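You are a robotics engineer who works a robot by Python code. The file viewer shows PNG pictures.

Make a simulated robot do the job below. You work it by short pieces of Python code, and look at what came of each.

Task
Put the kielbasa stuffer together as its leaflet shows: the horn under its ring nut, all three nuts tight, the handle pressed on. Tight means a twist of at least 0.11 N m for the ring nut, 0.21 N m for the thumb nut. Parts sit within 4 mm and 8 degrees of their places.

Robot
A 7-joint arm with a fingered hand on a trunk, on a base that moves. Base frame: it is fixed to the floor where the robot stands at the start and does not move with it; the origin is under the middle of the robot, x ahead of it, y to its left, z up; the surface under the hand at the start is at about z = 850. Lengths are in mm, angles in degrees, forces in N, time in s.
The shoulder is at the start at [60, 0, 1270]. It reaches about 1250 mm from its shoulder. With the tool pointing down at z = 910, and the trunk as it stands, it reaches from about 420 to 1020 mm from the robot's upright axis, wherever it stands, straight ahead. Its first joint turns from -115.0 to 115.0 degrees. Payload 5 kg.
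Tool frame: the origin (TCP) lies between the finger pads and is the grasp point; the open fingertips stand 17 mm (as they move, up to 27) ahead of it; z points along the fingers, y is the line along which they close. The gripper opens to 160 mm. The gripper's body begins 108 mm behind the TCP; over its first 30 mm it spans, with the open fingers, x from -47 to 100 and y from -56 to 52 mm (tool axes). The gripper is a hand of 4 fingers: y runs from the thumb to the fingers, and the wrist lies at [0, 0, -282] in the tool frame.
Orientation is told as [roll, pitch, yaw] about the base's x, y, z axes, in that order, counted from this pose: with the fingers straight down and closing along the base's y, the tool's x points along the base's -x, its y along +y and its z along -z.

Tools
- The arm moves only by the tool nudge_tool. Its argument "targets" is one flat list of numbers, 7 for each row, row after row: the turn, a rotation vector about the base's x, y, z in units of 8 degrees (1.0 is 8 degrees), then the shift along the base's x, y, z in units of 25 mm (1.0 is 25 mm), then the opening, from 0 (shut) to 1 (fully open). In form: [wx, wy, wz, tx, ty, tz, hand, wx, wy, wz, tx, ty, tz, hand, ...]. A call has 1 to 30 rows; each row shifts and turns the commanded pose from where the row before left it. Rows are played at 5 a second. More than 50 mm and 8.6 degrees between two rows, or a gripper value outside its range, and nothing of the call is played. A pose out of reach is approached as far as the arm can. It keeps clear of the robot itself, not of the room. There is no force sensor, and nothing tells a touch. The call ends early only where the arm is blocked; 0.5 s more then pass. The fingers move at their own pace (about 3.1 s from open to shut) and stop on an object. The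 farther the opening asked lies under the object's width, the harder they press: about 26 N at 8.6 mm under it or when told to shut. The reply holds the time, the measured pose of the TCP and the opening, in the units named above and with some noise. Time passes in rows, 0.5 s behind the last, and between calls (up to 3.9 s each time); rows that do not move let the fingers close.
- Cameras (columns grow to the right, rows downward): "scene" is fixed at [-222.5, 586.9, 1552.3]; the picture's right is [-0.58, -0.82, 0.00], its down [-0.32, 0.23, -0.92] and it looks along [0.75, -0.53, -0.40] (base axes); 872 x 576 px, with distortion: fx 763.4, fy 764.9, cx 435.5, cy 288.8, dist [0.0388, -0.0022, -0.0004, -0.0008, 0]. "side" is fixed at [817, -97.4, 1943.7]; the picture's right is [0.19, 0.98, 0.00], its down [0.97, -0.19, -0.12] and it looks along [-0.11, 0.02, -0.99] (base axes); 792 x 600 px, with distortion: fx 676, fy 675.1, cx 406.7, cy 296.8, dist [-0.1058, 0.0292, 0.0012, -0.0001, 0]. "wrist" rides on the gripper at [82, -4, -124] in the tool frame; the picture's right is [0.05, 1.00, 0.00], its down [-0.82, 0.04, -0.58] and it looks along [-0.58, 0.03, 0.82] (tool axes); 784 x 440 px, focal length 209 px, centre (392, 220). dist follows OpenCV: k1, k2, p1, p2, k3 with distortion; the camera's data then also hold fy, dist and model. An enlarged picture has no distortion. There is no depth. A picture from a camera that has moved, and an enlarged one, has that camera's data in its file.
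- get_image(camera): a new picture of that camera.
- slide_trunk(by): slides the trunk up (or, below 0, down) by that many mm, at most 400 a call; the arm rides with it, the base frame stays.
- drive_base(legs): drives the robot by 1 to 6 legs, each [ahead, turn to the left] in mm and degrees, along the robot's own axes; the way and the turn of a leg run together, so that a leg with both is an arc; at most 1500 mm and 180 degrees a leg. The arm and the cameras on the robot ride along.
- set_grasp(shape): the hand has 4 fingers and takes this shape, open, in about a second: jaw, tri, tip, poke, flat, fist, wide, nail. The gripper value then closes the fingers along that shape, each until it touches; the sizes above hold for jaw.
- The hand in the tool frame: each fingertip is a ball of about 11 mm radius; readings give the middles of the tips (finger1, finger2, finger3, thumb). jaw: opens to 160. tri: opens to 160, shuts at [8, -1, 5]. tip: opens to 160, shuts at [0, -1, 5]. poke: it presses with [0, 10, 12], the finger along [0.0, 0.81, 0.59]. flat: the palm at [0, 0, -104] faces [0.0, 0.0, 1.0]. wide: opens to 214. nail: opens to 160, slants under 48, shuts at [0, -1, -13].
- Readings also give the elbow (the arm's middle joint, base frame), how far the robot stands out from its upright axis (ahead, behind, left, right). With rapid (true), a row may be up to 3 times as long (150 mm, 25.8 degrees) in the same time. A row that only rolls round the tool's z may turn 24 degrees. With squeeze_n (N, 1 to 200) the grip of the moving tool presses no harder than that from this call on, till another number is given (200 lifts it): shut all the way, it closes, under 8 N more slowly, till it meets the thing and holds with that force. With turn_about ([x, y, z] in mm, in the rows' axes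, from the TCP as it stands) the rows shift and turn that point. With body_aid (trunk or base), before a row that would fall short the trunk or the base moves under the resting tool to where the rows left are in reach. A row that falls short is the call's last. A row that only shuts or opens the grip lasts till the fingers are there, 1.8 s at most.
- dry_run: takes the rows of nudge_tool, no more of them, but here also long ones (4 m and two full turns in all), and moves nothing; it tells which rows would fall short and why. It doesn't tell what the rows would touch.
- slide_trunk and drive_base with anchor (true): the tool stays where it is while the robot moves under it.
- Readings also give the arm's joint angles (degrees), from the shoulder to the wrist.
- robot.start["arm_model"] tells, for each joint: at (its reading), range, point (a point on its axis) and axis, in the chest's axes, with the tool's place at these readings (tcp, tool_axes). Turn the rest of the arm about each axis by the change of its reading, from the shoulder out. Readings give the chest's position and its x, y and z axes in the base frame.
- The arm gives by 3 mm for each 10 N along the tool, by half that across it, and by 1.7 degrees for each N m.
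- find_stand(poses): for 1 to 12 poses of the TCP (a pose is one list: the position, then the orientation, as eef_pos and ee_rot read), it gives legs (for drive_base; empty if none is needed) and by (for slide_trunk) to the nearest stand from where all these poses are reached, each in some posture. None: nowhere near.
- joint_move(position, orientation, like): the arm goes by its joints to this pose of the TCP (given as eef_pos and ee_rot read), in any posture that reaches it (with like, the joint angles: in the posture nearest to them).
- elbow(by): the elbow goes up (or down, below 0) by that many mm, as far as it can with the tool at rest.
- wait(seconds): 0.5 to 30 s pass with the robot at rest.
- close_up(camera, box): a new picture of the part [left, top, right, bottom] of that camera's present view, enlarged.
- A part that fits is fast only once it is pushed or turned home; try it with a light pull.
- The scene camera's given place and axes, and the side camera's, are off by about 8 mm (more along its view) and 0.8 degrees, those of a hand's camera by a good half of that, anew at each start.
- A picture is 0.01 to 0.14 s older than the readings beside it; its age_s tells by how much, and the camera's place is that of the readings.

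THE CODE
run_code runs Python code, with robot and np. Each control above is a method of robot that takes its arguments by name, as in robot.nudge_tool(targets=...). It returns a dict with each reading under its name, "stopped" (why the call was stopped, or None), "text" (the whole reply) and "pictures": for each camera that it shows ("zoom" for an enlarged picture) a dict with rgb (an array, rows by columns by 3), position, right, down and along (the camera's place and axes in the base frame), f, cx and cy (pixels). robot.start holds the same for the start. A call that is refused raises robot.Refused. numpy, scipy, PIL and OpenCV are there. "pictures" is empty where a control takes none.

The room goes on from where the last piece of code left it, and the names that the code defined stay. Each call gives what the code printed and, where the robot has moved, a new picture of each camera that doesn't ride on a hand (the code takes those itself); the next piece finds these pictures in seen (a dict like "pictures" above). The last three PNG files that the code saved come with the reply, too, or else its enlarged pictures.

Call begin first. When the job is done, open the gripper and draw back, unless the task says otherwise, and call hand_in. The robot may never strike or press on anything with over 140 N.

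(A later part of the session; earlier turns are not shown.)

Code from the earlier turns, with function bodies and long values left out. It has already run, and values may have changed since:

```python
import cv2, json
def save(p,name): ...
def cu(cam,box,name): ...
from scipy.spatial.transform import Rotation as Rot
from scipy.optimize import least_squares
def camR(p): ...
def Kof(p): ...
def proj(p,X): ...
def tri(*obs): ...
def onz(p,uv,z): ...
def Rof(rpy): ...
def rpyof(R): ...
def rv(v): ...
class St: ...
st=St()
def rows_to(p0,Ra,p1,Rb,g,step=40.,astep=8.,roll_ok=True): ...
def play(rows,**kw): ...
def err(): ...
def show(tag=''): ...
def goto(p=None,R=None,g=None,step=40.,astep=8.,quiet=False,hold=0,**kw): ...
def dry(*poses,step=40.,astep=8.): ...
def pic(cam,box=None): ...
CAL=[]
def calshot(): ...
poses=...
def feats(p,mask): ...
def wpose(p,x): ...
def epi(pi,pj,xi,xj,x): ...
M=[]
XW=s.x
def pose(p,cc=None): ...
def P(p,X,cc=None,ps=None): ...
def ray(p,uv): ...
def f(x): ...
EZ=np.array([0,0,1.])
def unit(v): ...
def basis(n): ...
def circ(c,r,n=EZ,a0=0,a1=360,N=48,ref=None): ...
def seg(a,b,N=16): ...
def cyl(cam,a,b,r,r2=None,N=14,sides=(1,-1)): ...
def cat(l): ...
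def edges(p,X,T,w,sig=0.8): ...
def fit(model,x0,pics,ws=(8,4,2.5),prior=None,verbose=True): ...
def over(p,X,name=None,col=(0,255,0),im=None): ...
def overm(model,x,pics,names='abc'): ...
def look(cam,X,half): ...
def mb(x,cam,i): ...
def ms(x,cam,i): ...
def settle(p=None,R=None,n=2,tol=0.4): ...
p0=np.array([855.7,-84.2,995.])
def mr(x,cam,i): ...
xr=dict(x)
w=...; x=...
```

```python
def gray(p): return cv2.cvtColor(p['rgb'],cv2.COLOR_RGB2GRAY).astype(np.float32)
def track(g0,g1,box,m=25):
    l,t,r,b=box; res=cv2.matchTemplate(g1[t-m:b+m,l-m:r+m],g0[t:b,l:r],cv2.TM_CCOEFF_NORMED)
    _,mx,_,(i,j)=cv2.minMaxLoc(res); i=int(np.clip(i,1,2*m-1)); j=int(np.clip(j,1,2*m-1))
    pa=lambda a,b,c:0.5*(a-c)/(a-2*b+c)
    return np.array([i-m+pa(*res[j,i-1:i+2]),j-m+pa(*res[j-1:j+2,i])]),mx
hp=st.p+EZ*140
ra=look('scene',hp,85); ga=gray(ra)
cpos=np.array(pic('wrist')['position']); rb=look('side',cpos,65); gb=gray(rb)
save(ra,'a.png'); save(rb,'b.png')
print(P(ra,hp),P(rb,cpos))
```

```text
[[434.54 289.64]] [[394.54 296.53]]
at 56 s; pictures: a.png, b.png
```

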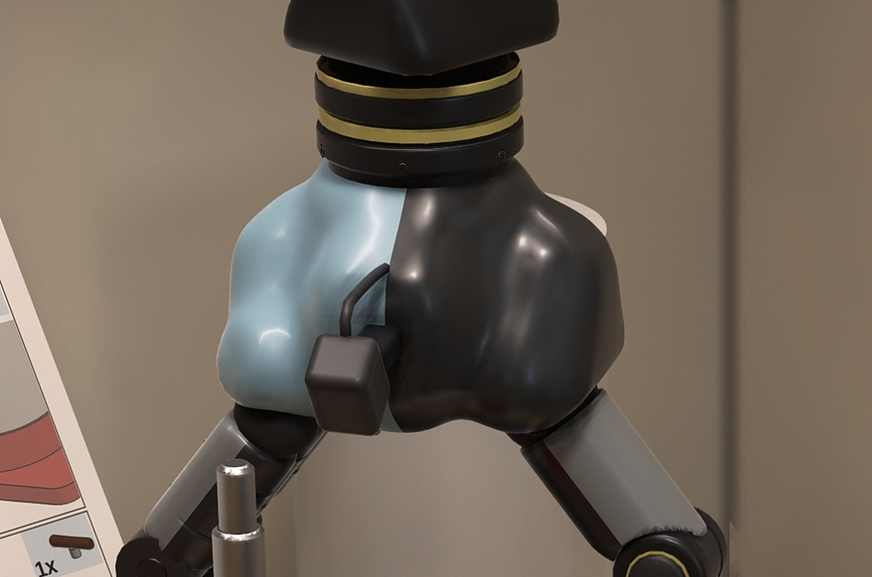

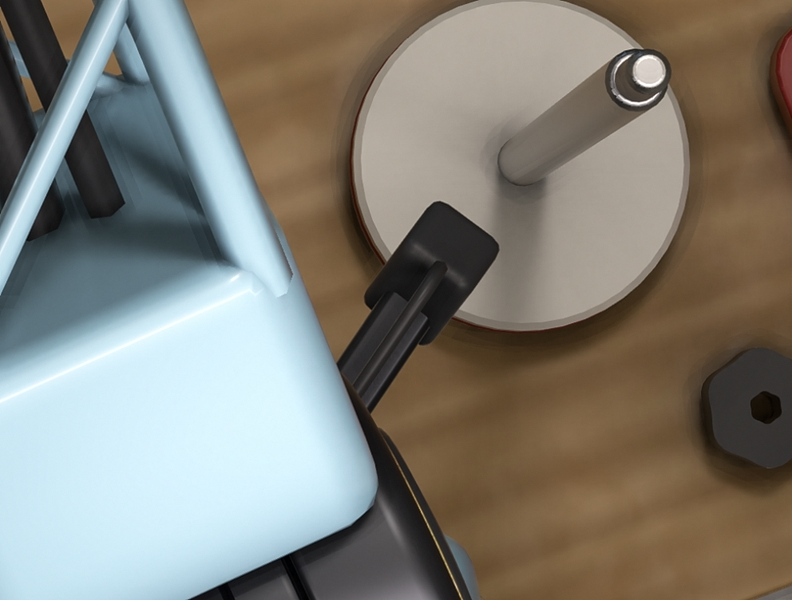

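```python
rd0=np.array(st.r['eef_pos']); c0=st.p.copy()
Xa=cpos+np.array([-8,8,10]); 
def Jac(p,X): return np.array([(P(p,X+e)-P(p,X))[0] for e in np.eye(3)]).T
J=np.vstack([Jac(ra,Xa),Jac(rb,Xa)])
def meas():
    a=look('scene',hp,85); b=look('side',cpos,65)
    da,_=track(ga,gray(a),(290,320,400,410)); db,_=track(gb,gray(b),(400,190,510,270))
    return np.linalg.lstsq(J,np.r_[da,db],rcond=None)[0]
for d in [(0,0,0),(0.1,0,0),(0.2,0,0),(0.4,0,0),(0.8,0,0),(0.8,0.4,0),(0.8,0.8,0),(0.8,0.8,0),(2,0,0),(0,0,0),(0,0,1),(0,0,2),(0,2,2),(0,0,0),(0,0,0),(0,0,-0.3),(0,0,-0.6),(0,0,-0.9),(0,0,-1.2)]:
    goto(c0+d,quiet=True,hold=1)
    m=meas(); rd=np.array(st.r['eef_pos'])-rd0
    print(d,'read',rd,'true',m,'| read-true',rd-m,'true-cmd',m-d,st.r['clock'])
```

```text
(0, 0, 0) read [0. 0. 0.] true [0. 0. 0.] | read-true [-0. -0. -0.] true-cmd [0. 0. 0.] 56.5
(0.1, 0, 0) read [-0.2 -0.3 -0.6] true [ 1.03 -0.57  0.73] | read-true [-1.23  0.27 -1.33] true-cmd [ 0.93 -0.57  0.73] 57.1
(0.2, 0, 0) read [-0.3 -0.3 -0.6] true [ 0.55 -0.25  0.15] | read-true [-0.85 -0.05 -0.75] true-cmd [ 0.35 -0.25  0.15] 57.6
(0.4, 0, 0) read [-0.2 -0.4 -0.6] true [ 0.56 -0.3   0.16] | read-true [-0.76 -0.1  -0.76] true-cmd [ 0.16 -0.3   0.16] 58.1
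(0.8, 0, 0) read [ 0.3 -0.6 -0.4] true [ 1.45 -0.78  0.93] | read-true [-1.15  0.18 -1.33] true-cmd [ 0.65 -0.78  0.93] 58.9
(0.8, 0.4, 0) read [ 0.3 -0.6 -0.4] true [ 1.11 -0.55  0.37] | read-true [-0.81 -0.05 -0.77] true-cmd [ 0.31 -0.95  0.37] 59.4
(0.8, 0.8, 0) read [ 0.3 -0.6 -0.4] true [ 1.11 -0.56  0.37] | read-true [-0.81 -0.04 -0.77] true-cmd [ 0.31 -1.36  0.37] 59.9
(0.8, 0.8, 0) read [ 0.3 -0.6 -0.4] true [ 1.1  -0.57  0.36] | read-true [-0.8  -0.03 -0.76] true-cmd [ 0.3  -1.37  0.36] 60.4
(2, 0, 0) read [ 1.6 -1.3  0.3] true [ 1.47 -0.8   0.33] | read-true [ 0.13 -0.5  -0.03] true-cmd [-0.53 -0.8   0.33] 60.9
(0, 0, 0) read [-1.8 -0.7 -0.4] true [ 0.43 -0.59 -0.28] | read-true [-2.23 -0.11 -0.12] true-cmd [ 0.43 -0.59 -0.28] 61.5
(0, 0, 1) read [0.  0.7 1.3] true [-0.19 -0.79  0.86] | read-true [0.19 1.49 0.44] true-cmd [-0.19 -0.79 -0.14] 61.9
(0, 0, 2) read [ 0.1 -0.6  3. ] true [ 0.31 -0.86  2.62] | read-true [-0.21  0.26  0.38] true-cmd [ 0.31 -0.86  0.62] 62.5
(0, 2, 2) read [-0.5  0.1  2. ] true [0.06 0.68 2.73] | read-true [-0.56 -0.58 -0.73] true-cmd [ 0.06 -1.32  0.73] 62.9
(0, 0, 0) read [-0.4 -1.  -0.9] true [0.47 0.29 0.52] | read-true [-0.87 -1.29 -1.42] true-cmd [0.47 0.29 0.52] 63.5
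(0, 0, 0) read [-0.5 -0.9 -0.7] true [ 0.62 -0.41  0.28] | read-true [-1.12 -0.49 -0.98] true-cmd [ 0.62 -0.41  0.28] 63.9
(0, 0, -0.3) read [-0.5 -0.8 -0.7] true [ 0.55 -0.35  0.34] | read-true [-1.05 -0.45 -1.04] true-cmd [ 0.55 -0.35  0.64] 64.4
(0, 0, -0.6) read [-0.6 -0.9 -0.8] true [ 0.55 -0.38  0.32] | read-true [-1.15 -0.52 -1.12] true-cmd [ 0.55 -0.38  0.92] 64.9
(0, 0, -0.9) read [-0.5 -0.8 -0.7] true [ 0.55 -0.37  0.33] | read-true [-1.05 -0.43 -1.03] true-cmd [ 0.55 -0.37  1.23] 65.4
(0, 0, -1.2) read [ 1.3 -0.6 -1.3] true [ 0.57 -0.36 -0.5 ] | read-true [ 0.73 -0.24 -0.8 ] true-cmd [ 0.57 -0.36  0.7 ] 66.0
at 66 s; pictures: scene, side, 204_zoom.png, 206_zoom.png, 207_zoom.png
```

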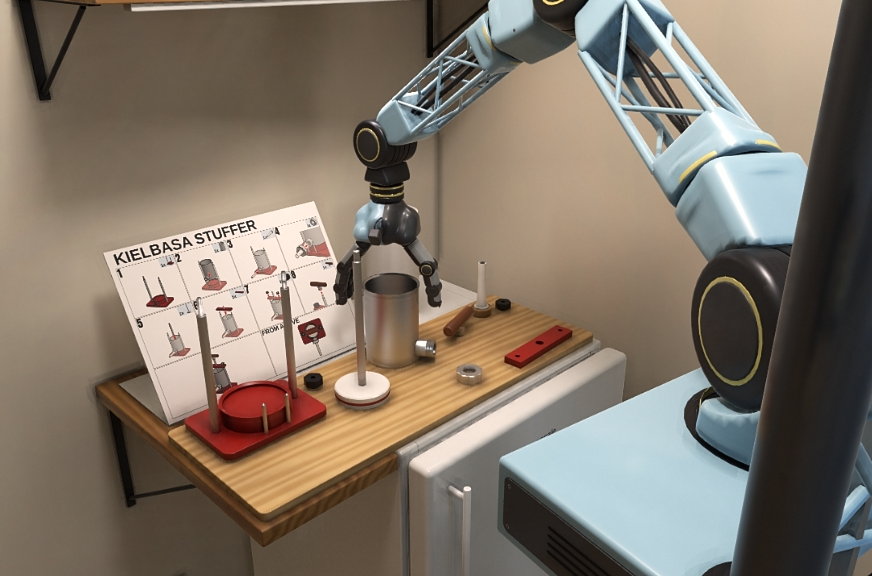

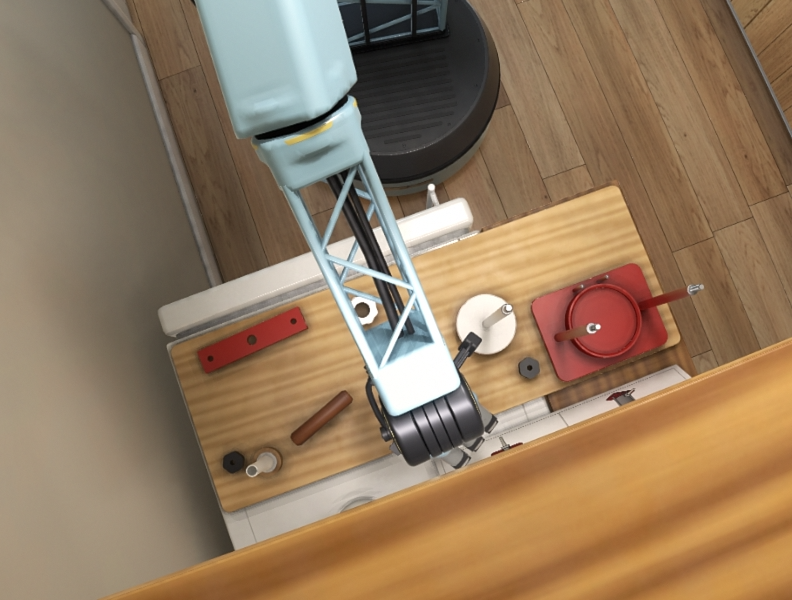

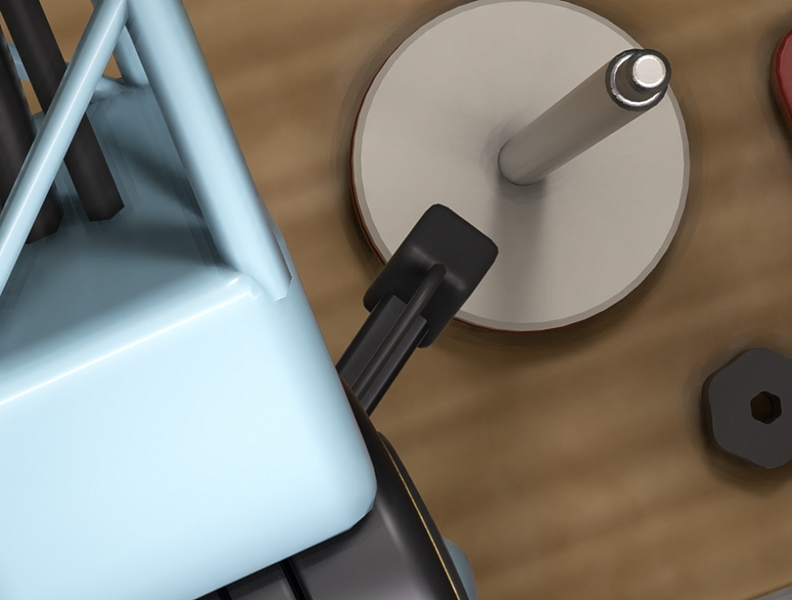

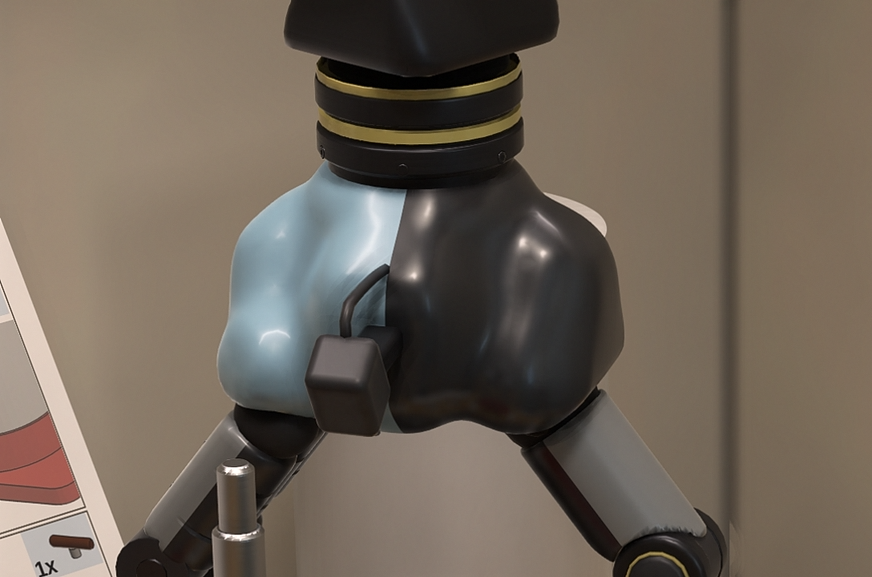

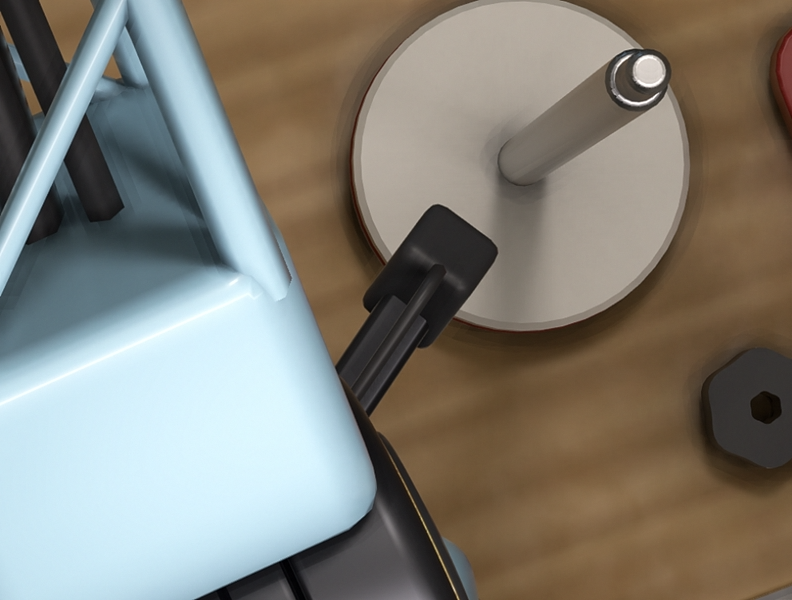

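```python
st.p=st.p+np.array([1.0,-0.6,-0.1])
cmds=[(630,-93.7,1141.7),(630,60,1170),(630,200,1170)]+[p for p,e in poses]
for (a_,b_,r_),c in zip(CAL,cmds):
    d=0.65*(np.array(c)+[1.0,-0.6,-0.1]-np.array(r_['eef_pos']))
    a_['dx']=np.r_[d,0,0,0]; b_['dx']=np.r_[d,0,0,0]
def wpose(p,x): return pose(p,{'wrist':x})
f=lambda x: np.concatenate([epi(CAL[i][0],CAL[j][0],A,B,x) for i,j,A,B in M])
s=least_squares(f,XW,loss='cauchy',f_scale=0.05,x_scale=[5,5,5,.5,.5,.5]); print(s.x,np.median(np.abs(f(s.x))))
XW2=s.x
def grip(g,n=None,sq=None):
    kw={} if sq is None else dict(squeeze_n=sq)
    play([[0,0,0,0,0,0,g]]*(n or 2),**kw); print('open',st.r['opening'],'tips',st.r['fingertips'])
goto([855.7,-84.2,988],quiet=True)
grip(0.70); grip(0.0,3)
save(pic('wrist'),'a.png')
goto(st.p+[0,0,15],step=5,hold=2)
print(st.r['opening'],st.r['fingertips'])
a=look('scene',[850,-90,965],110); save(a,'b.png')
```

```text
[-0.11  4.47 -2.07 -0.01 -0.22  0.11] 0.0951260896517878
open 111.8 tips [[29.7, 65.8, 6.6], [-0.1, 65.4, 7.0], [-30.5, 65.6, 6.8], [0.0, -68.3, 4.6]]
open 87.7 tips [[29.8, 48.9, 6.3], [0.7, 56.9, 6.3], [-30.1, 48.2, 6.1], [0.3, -62.1, 3.6]]
 pos [ 856.4  -85.2 1001. ] rpy [  0.1  -0.1 -48.8] open 86.2 | err [ 0.7 -1.  -2. ] [-0.01 -0.14 -0.1 ] | J [ 23.1  55.3  28.9  78.2 -29.5  53.9 -28.5]
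86.2 [[30.0, 47.8, 5.8], [0.7, 56.9, 6.3], [-29.4, 47.0, 6.9], [0.4, -60.8, 3.3]]
at 71 s; pictures: scene, side, a.png, b.png
```

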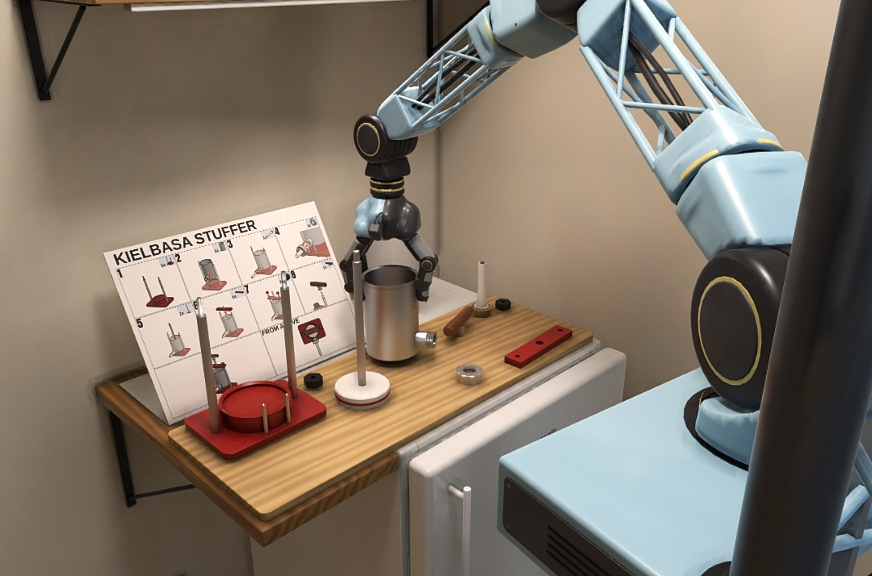

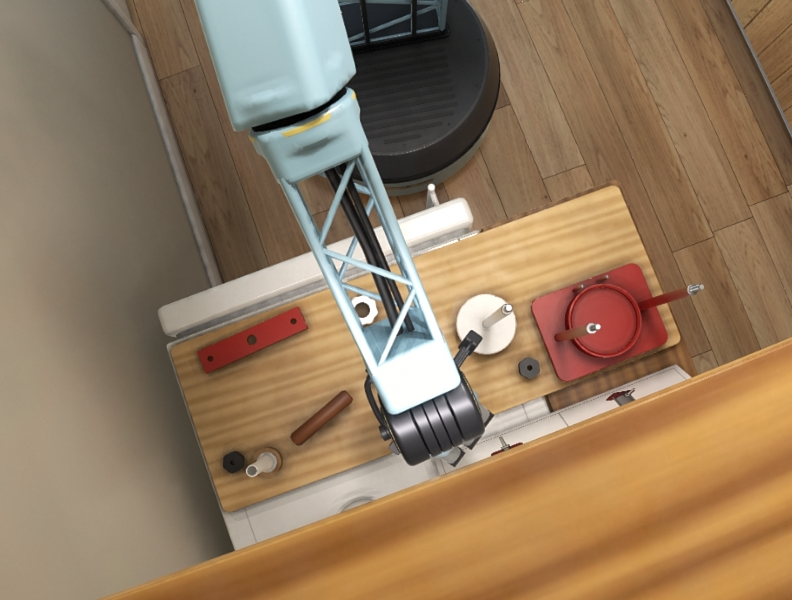

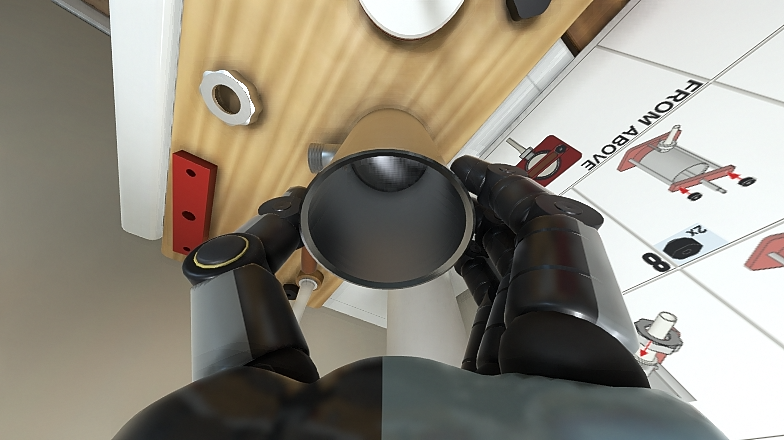

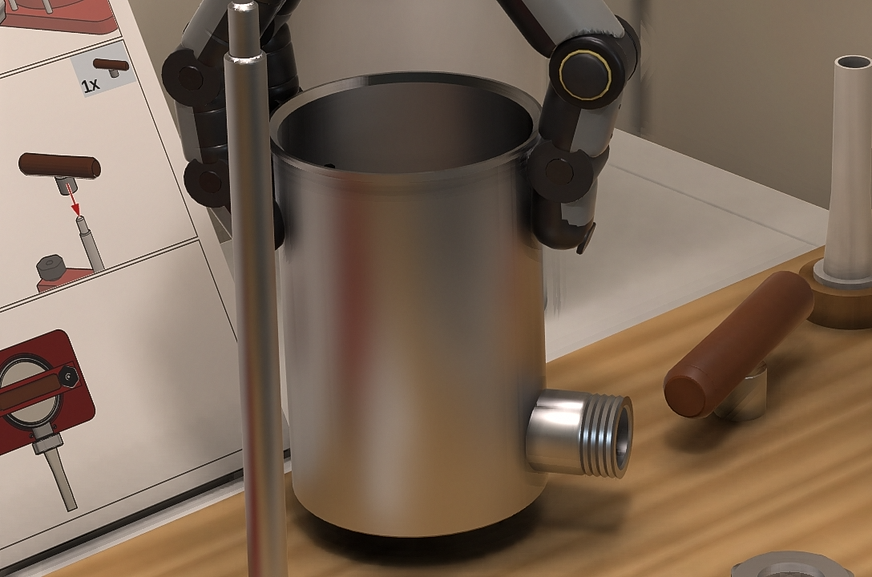

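```python
A_=9.3
U=np.array([np.cos(np.radians(A_)),np.sin(np.radians(A_)),0]); V=np.cross(EZ,U); C=np.array([793.8,215.25,0])
goto([855.7,-105,1078],step=20)
goto([635,-105,1078],step=25)
goto([635,-60,1078],[0,0,A_-90],step=25,astep=5)
goto(C-160*U+EZ*1078,step=25,hold=3)
a=look('scene',st.p-EZ*50,120); save(a,'a.png')
b=look('side',st.p-EZ*50,110); save(b,'b.png')
save(pic('wrist'),'c.png')
print(st.r['fingertips'])
```

```text
pos [ 855.4 -104.6 1077.1] rpy [  0.1  -0.1 -48.7] open 86.2 | err [-0.3  0.4 -0.9] [-0.01 -0.14  0.  ] | J [ 26.   50.9  31.8  76.7 -28.1  60.1 -31. ]
 pos [ 636.2 -106.4 1077.1] rpy [  0.1  -0.1 -48.7] open 86.2 | err [ 1.2 -1.4 -0.9] [-0.01 -0.14  0.  ] | J [ 37.7  31.1  33.9 114.7 -25.9  41.5 -29.1]
 pos [ 635.2  -60.5 1077.5] rpy [  0.3  -0.1 -80.8] open 86.2 | err [ 0.2 -0.5 -0.5] [-0.05 -0.31 -0.1 ] | J [ 27.   28.7  25.7 115.8 -19.2  39.2   1.8]
 pos [ 636.8  189.1 1076. ] rpy [  0.3  -0.1 -80.7] open 86.2 | err [ 0.9  -0.29 -2.  ] [-0.05 -0.31  0.  ] | J [  2.3  31.3  25.8 111.6 -20.2  41.2  26.3]
[[30.0, 47.8, 5.8], [0.7, 56.9, 6.3], [-29.4, 47.0, 6.9], [0.4, -60.8, 3.3]]
at 80 s; pictures: scene, side, a.png, b.png, c.png
```

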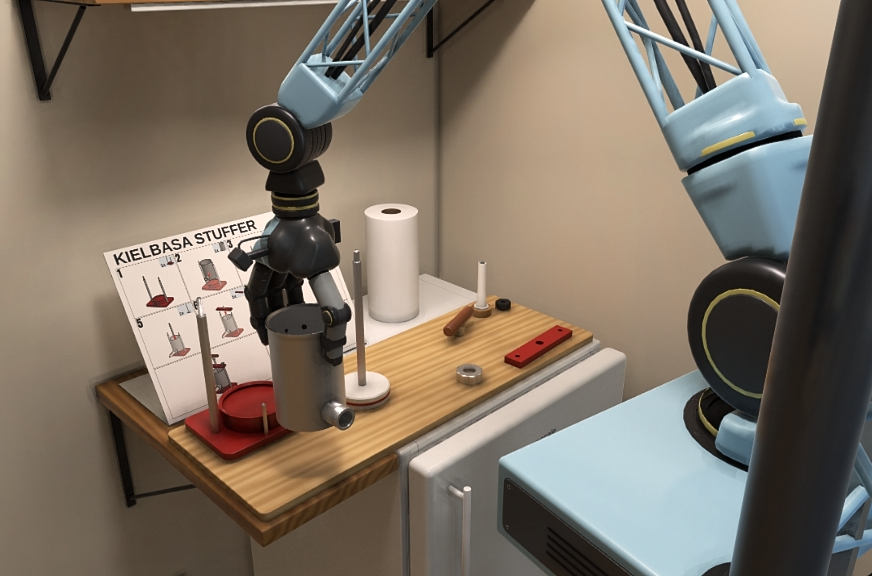

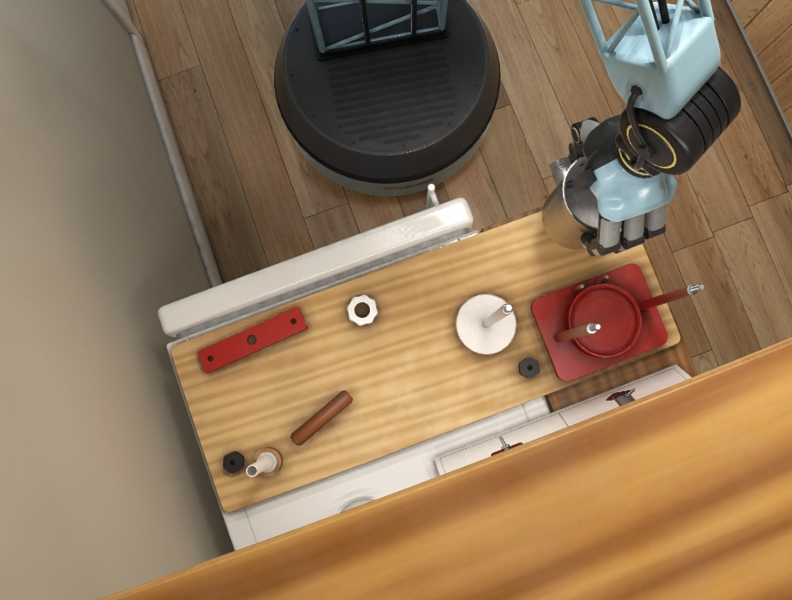

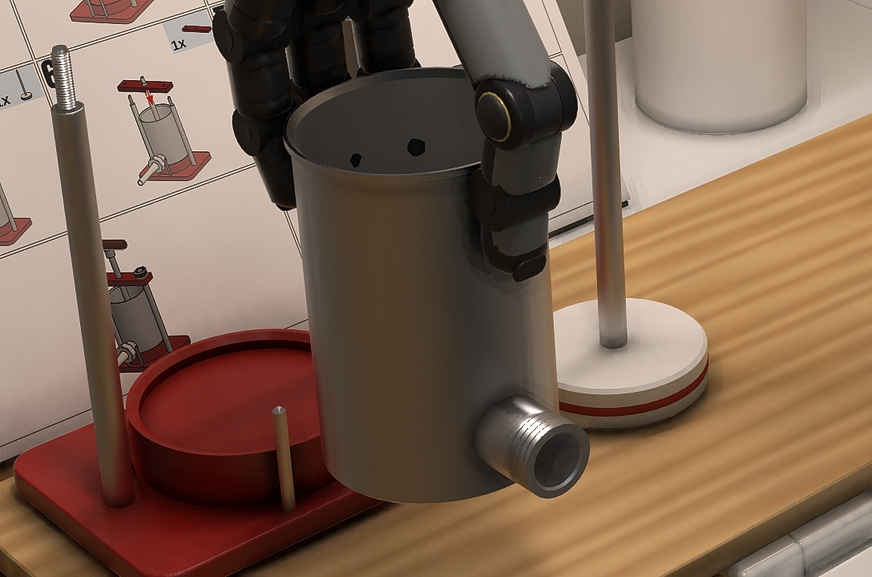

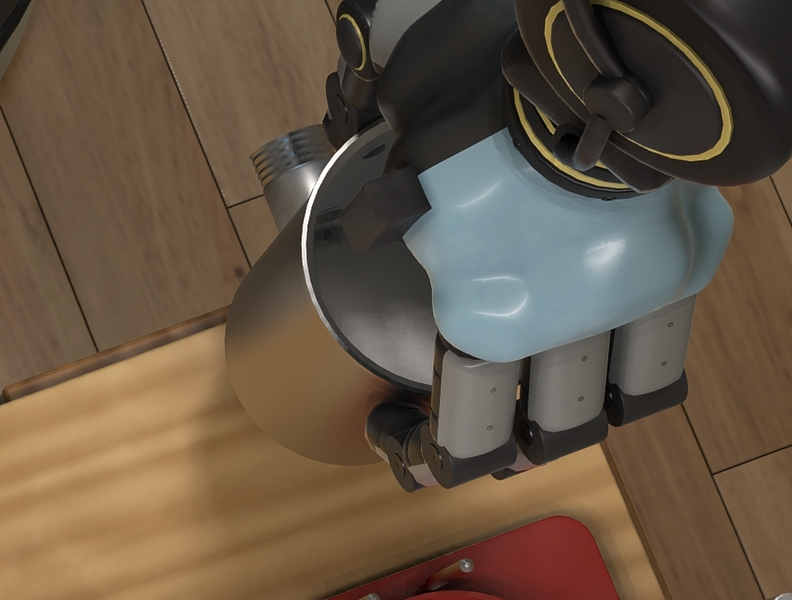

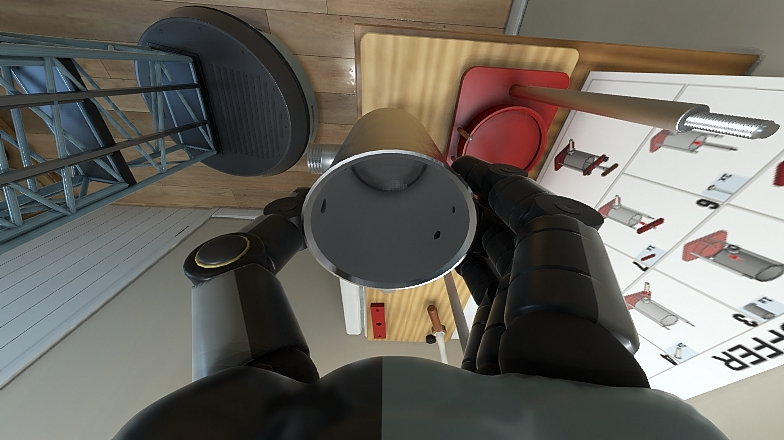

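```python
def mb2(x,cam,i):
    Rb=rv([x['tx'],x['ty'],0]); n=Rb@EZ; d=Rb@np.array([np.cos(np.radians(x['a'])),np.sin(np.radians(x['a'])),0])
    c=np.array([x['x'],x['y'],x['z']]); l=[]   # bottom centre, 148 below the lip
    l.append(cyl(cam,c+n*8,c+n*100,50,N=20))
    if i==0:
        l.append(circ(c+n*0.5,50,n=n,ref=cam-c,a0=-80,a1=15,N=25)); l.append(circ(c+n*148,53.2,n=n,ref=cam-c,a0=150,a1=270,N=25))
        l.append(circ(c+n*24.2+d*81.4,11,n=d,N=24)); l.append(circ(c+n*24.2+d*81.4,16,n=d,N=24))
    if i==1:
        l.append(circ(c+n*0.5,50,n=n,ref=cam-c,a0=-80,a1=80,N=25)); l.append(cyl(cam,c+n*24.2+d*54,c+n*24.2+d*66,16,N=8,sides=(1,-1)))
    if i==2:
        l.append(circ(c+n*148,53.2,n=n,ref=cam-c,a0=130,a1=230,N=25)); l.append(cyl(cam,c+n*24.2+d*56,c+n*24.2+d*66,16,N=8))
    return cat(l)
w=pic('wrist',[270,90,510,300])
x0=dict(x=st.p[0],y=st.p[1],z=st.p[2]-121,tx=0,ty=0,a=189.3)
x=fit(mb2,x0,[a,b,w],ws=(8,5,3,2)); overm(mb2,x,[a,b,w]); print(st.p)
```

```text
{'x': 634.16, 'y': 191.68, 'z': 955.95, 'tx': 0.34, 'ty': 1.78, 'a': 189.03} med res 0.49 n 242
[ 635.9   189.39 1078.  ]
at 80 s; pictures: a.png, b.png, c.png
```

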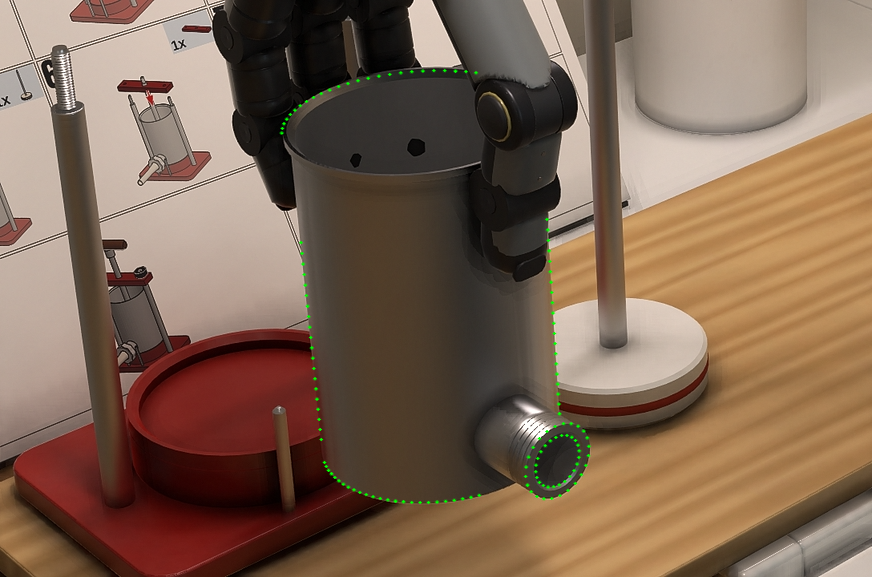

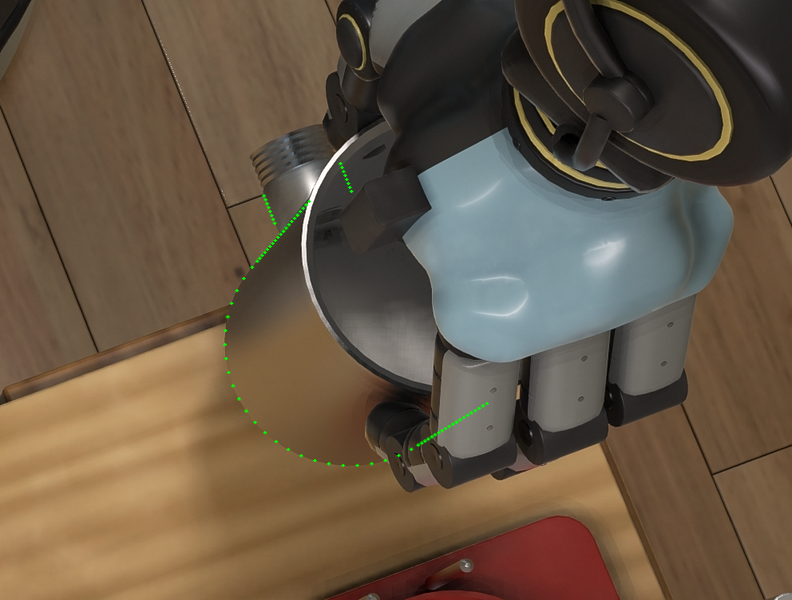

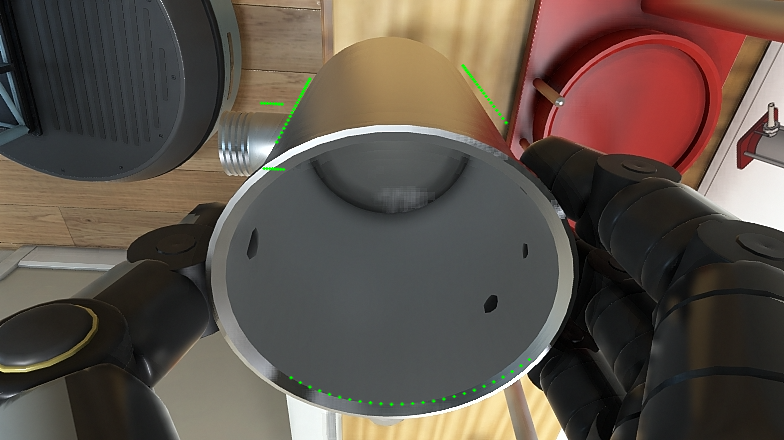

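```python
def move_obj(cur,tgt,w=(0,0,0),**kw):
    """turn the held thing by rotvec w (deg) about its point cur and bring that point to tgt"""
    Rw=rv(w) if np.ndim(w)==1 else w; goto(np.array(tgt)+Rw@(st.p-np.array(cur)),Rw@st.R,**kw)
x=fit(mb2,x,[a,b],ws=(3,2))
cur=np.array([x['x'],x['y'],x['z']])
move_obj(cur,C-160*U+EZ*950,(-x['tx'],-x['ty'],189.3-x['a']),step=10)
move_obj(C-160*U,C,step=15,hold=3)
def shots(z):
    a=look('scene',C+EZ*(z+55),115); b=look('side',C+EZ*(z+30)-20*U,100); return a,b
a,b=shots(950)
x=fit(mb2,dict(x=C[0],y=C[1],z=950,tx=0,ty=0,a=189.3),[a,b],ws=(8,5,3,2)); overm(mb2,x,[a,b])
```

```text
{'x': 634.25, 'y': 191.55, 'z': 956.56, 'tx': -0.02, 'ty': 1.26, 'a': 189.02} med res 0.38 n 197
 pos [ 635.   188.  1069.6] rpy [  1.3  -0.3 -80.4] open 86.2 | err [ 0.1   0.8  -1.85] [-0.1  -0.07  0.02] | J [  2.   31.2  25.2 112.8 -21.1  39.3  26.7]
 pos [ 793.9  213.8 1072.3] rpy [  1.4  -0.1 -80.3] open 86.1 | err [1.11 0.75 0.85] [ 0.11 -0.14  0.12] | J [ -0.6  45.   24.3  86.  -21.9  52.3  22.1]
{'x': 794.52, 'y': 216.67, 'z': 952.07, 'tx': -0.01, 'ty': -0.36, 'a': 189.45} med res 0.45 n 211
at 84 s; pictures: scene, side, a.png, b.png
```

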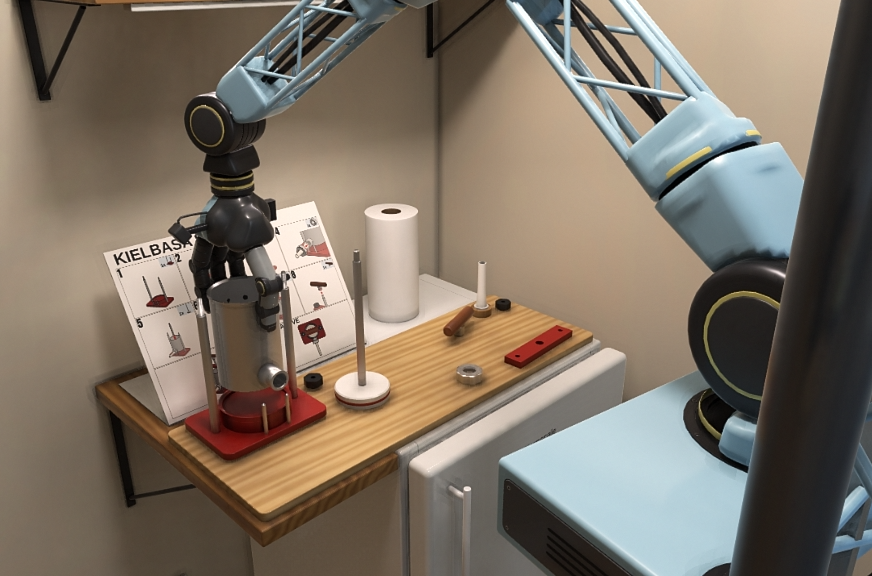

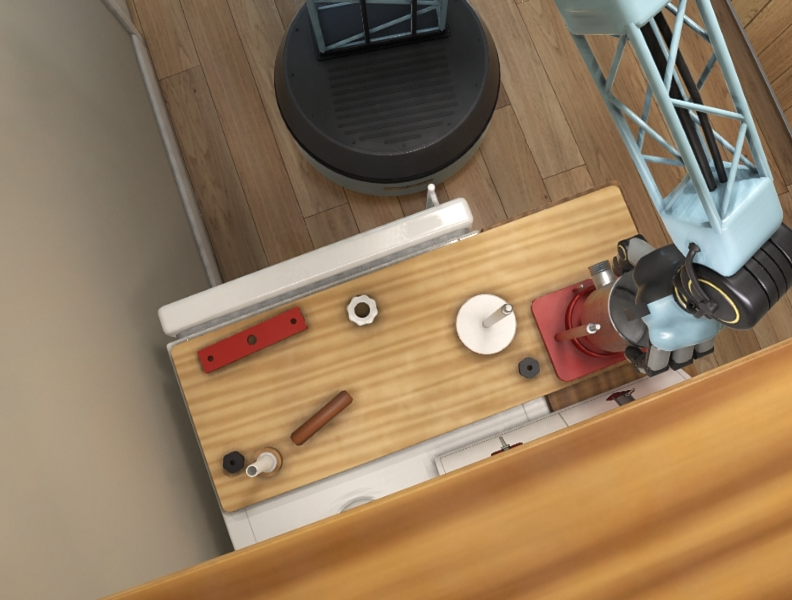

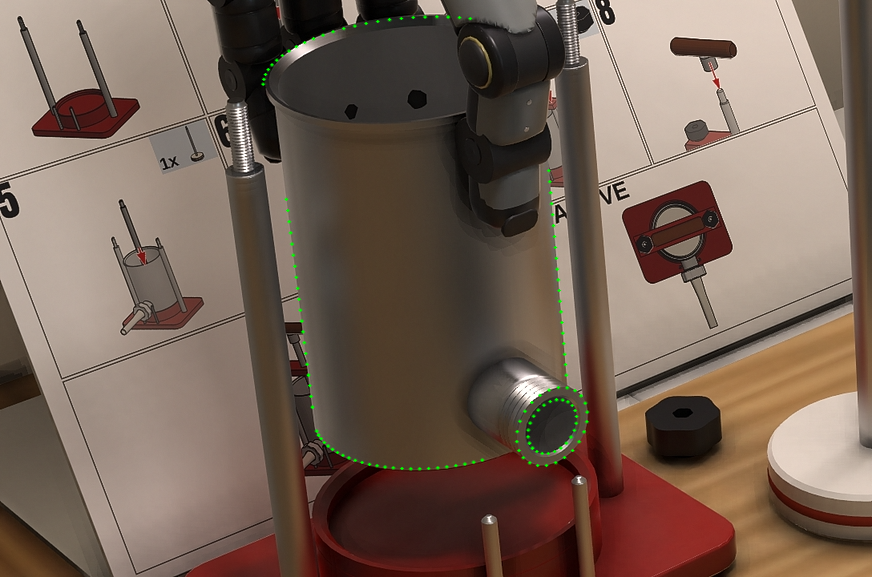

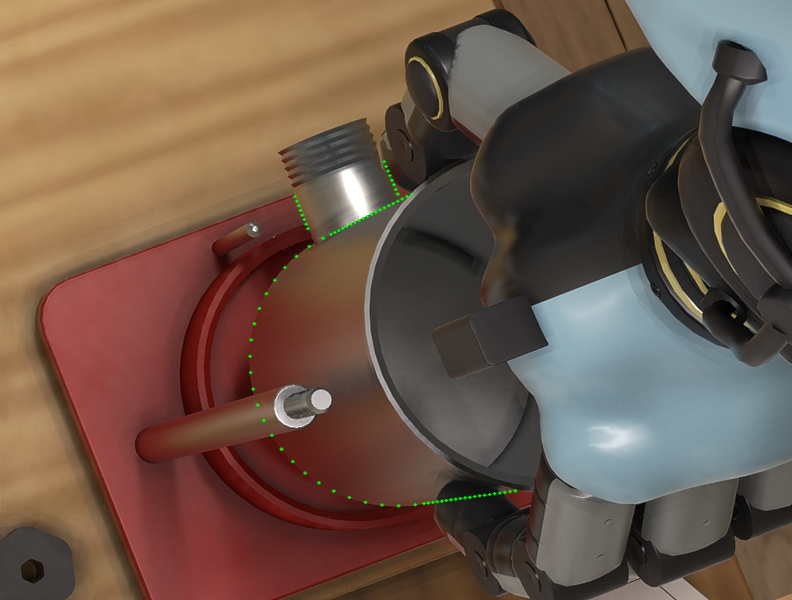

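```python
cur=np.array([x['x'],x['y'],x['z']])
move_obj(cur,C+EZ*916,(0,0.2,0),step=6,hold=3)
a,b=shots(916)
x=fit(mb2,dict(x=C[0],y=C[1],z=916,tx=0,ty=0,a=189.3),[a,b],ws=(5,3,2)); overm(mb2,x,[a,b])
```

```text
pos [ 793.2  212.  1036.2] rpy [  1.4  -0.1 -80.3] open 86.1 | err [0.71 0.37 0.82] [ 0.11 -0.34  0.12] | J [ -0.5  47.4  24.   86.7 -23.4  49.5  22.9]
{'x': 794.24, 'y': 214.12, 'z': 916.53, 'tx': 0.05, 'ty': -0.14, 'a': 189.43} med res 0.36 n 206
at 86 s; pictures: scene, side, a.png, b.png
```

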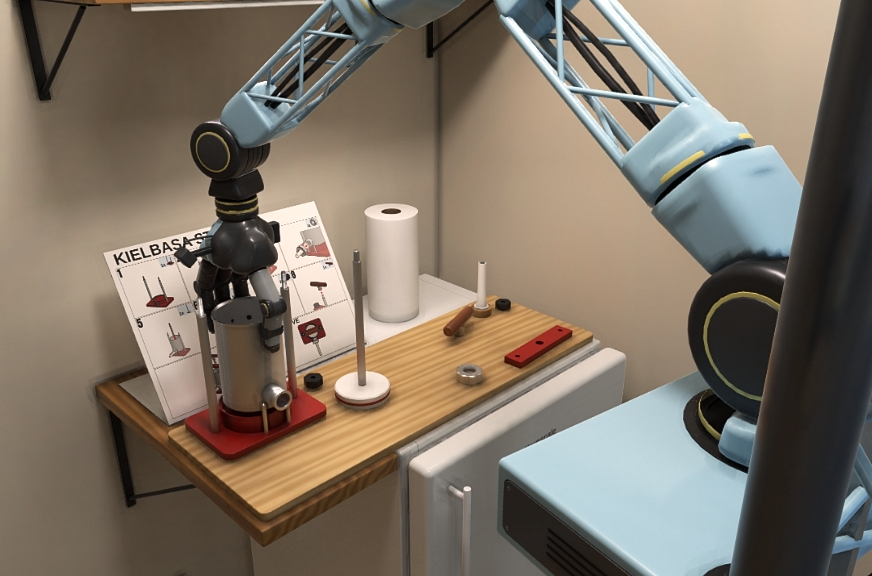

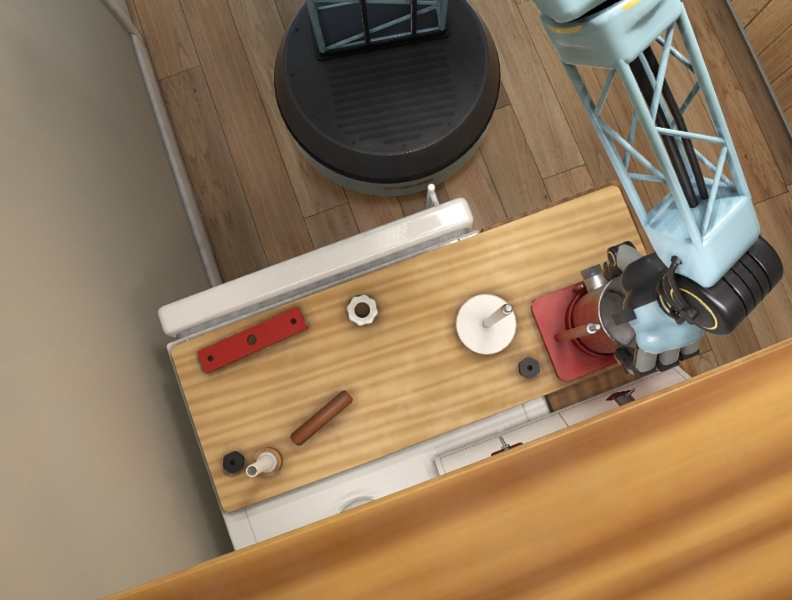

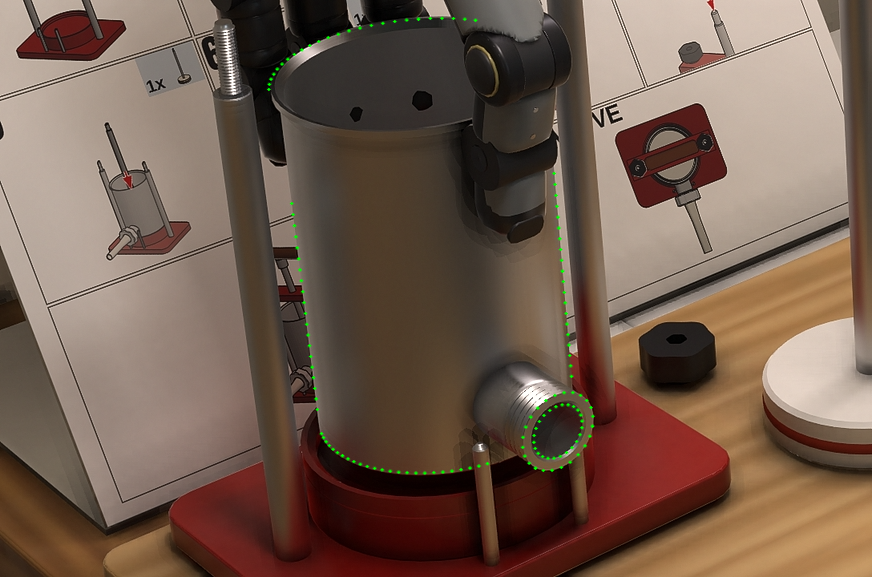

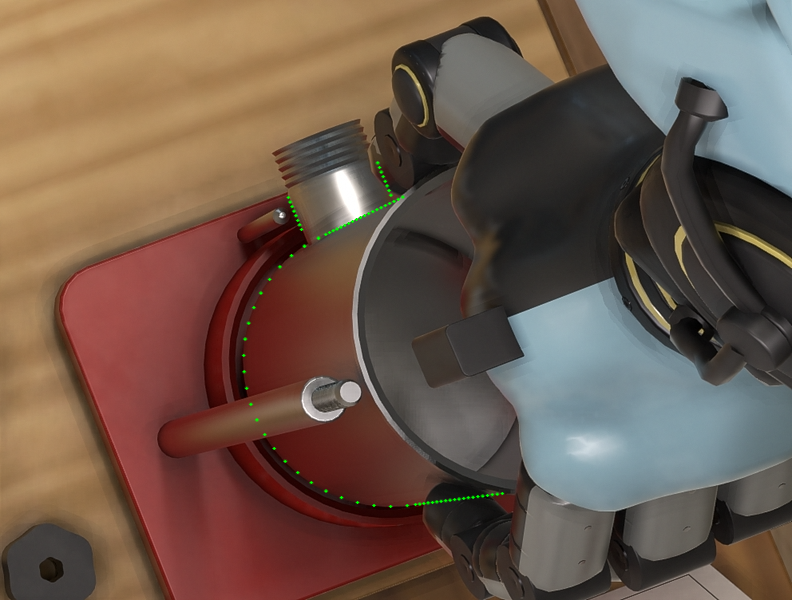

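```python
goto(st.p+[-0.4,1.2,-4],step=3,hold=1)
goto(st.p+[0,0,-11.5],step=2,hold=3)
a,b=shots(903)
x=fit(mb2,dict(x=C[0],y=C[1],z=902,tx=0,ty=0,a=189.3),[a,b],ws=(5,3,2)); overm(mb2,x,[a,b],'a-'); print(st.r['fingertips'])
```

```text
pos [ 793.9  212.9 1031.2] rpy [  1.4  -0.1 -80.3] open 86.1 | err [ 1.81  0.07 -0.18] [ 0.11 -0.34  0.12] | J [ -0.7  47.7  23.8  86.7 -23.5  49.2  23.1]
 pos [ 793.6  213.  1023.2] rpy [  1.3   0.  -80.3] open 86.1 | err [1.51 0.17 3.32] [ 0.19 -0.22  0.12] | J [ -0.9  48.4  23.5  86.5 -23.6  48.6  23.1]
{'x': 794.61, 'y': 215.65, 'z': 903.62, 'tx': -0.09, 'ty': -0.21, 'a': 189.35} med res 0.41 n 209
[[30.0, 47.8, 5.8], [0.7, 56.9, 6.3], [-29.6, 48.0, 6.4], [0.4, -60.8, 3.3]]
at 89 s; pictures: scene, side, a.png
```

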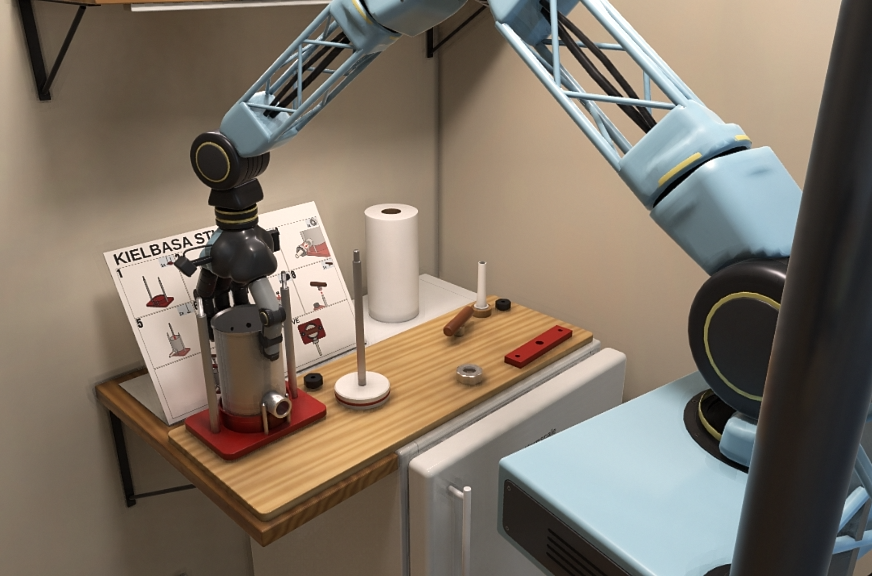

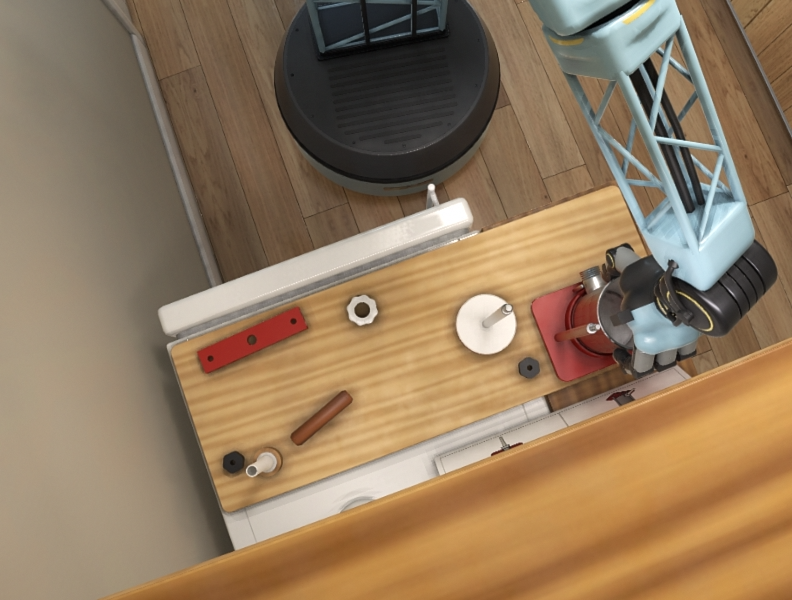

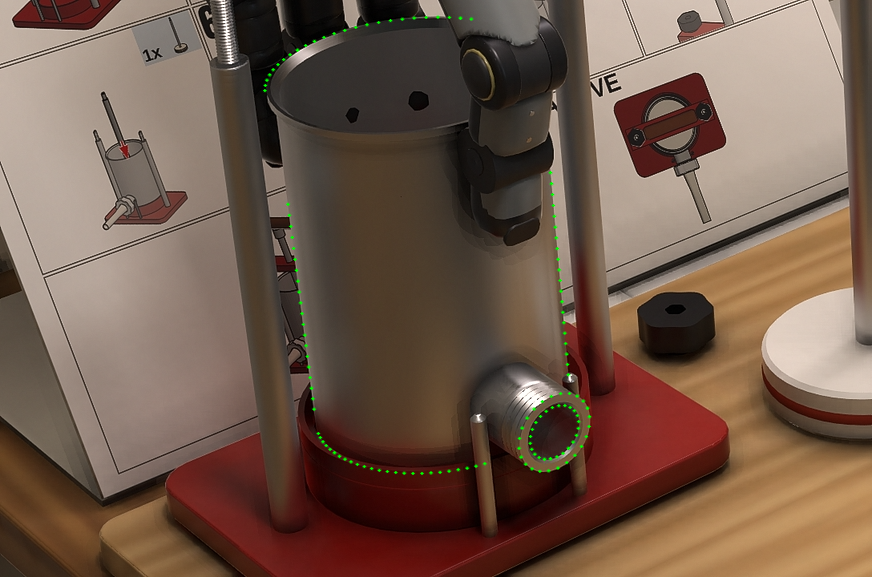

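```python
goto(st.p+[0,0,-3],step=2,hold=2)
a,b=shots(903)
x=fit(mb2,x,[a,b],ws=(3,2))
goto(st.p+[0,0,3],step=2,hold=1)
grip(0.8,3)
goto(st.p+[0,0,70],step=15)
goto(st.p+[0,0,20]-U*0,step=15)
a,b=shots(903)
x=fit(mb2,x,[a,b],ws=(3,2)); overm(mb2,x,[a,b],'a-')
```

```text
pos [ 793.7  212.9 1022.7] rpy [  1.2   0.1 -80.4] open 86.0 | err [1.61 0.07 5.82] [ 0.28 -0.11  0.02] | J [ -0.9  48.6  23.5  86.4 -23.5  48.7  23. ]
{'x': 794.52, 'y': 215.55, 'z': 903.49, 'tx': -0.09, 'ty': -0.16, 'a': 189.35} med res 0.4 n 207
 pos [ 793.3  212.9 1022.9] rpy [  1.3   0.1 -80.5] open 86.0 | err [1.21 0.07 3.02] [ 0.29 -0.21 -0.08] | J [ -0.9  48.4  23.5  86.5 -23.5  48.6  23.1]
open 128.1 tips [[30.3, 74.2, 6.7], [0.4, 75.3, 5.8], [-29.6, 74.5, 6.2], [0.4, -76.3, 3.8]]
 pos [ 791.7  211.7 1089.8] rpy [  1.4   0.1 -80.4] open 128.1 | err [-0.39 -1.13 -0.08] [ 0.31 -0.3   0.02] | J [ -0.2  43.8  24.7  85.7 -21.2  53.7  21.5]
 pos [ 794.1  211.9 1110.3] rpy [  1.4   0.  -80.4] open 128.1 | err [ 2.01 -0.93  0.42] [ 0.21 -0.32  0.02] | J [  0.6  42.8  25.9  85.  -21.3  55.6  21.5]
{'x': 794.08, 'y': 215.46, 'z': 903.73, 'tx': -0.1, 'ty': -0.1, 'a': 189.2} med res 0.32 n 220
at 94 s; pictures: scene, side, a.png
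```

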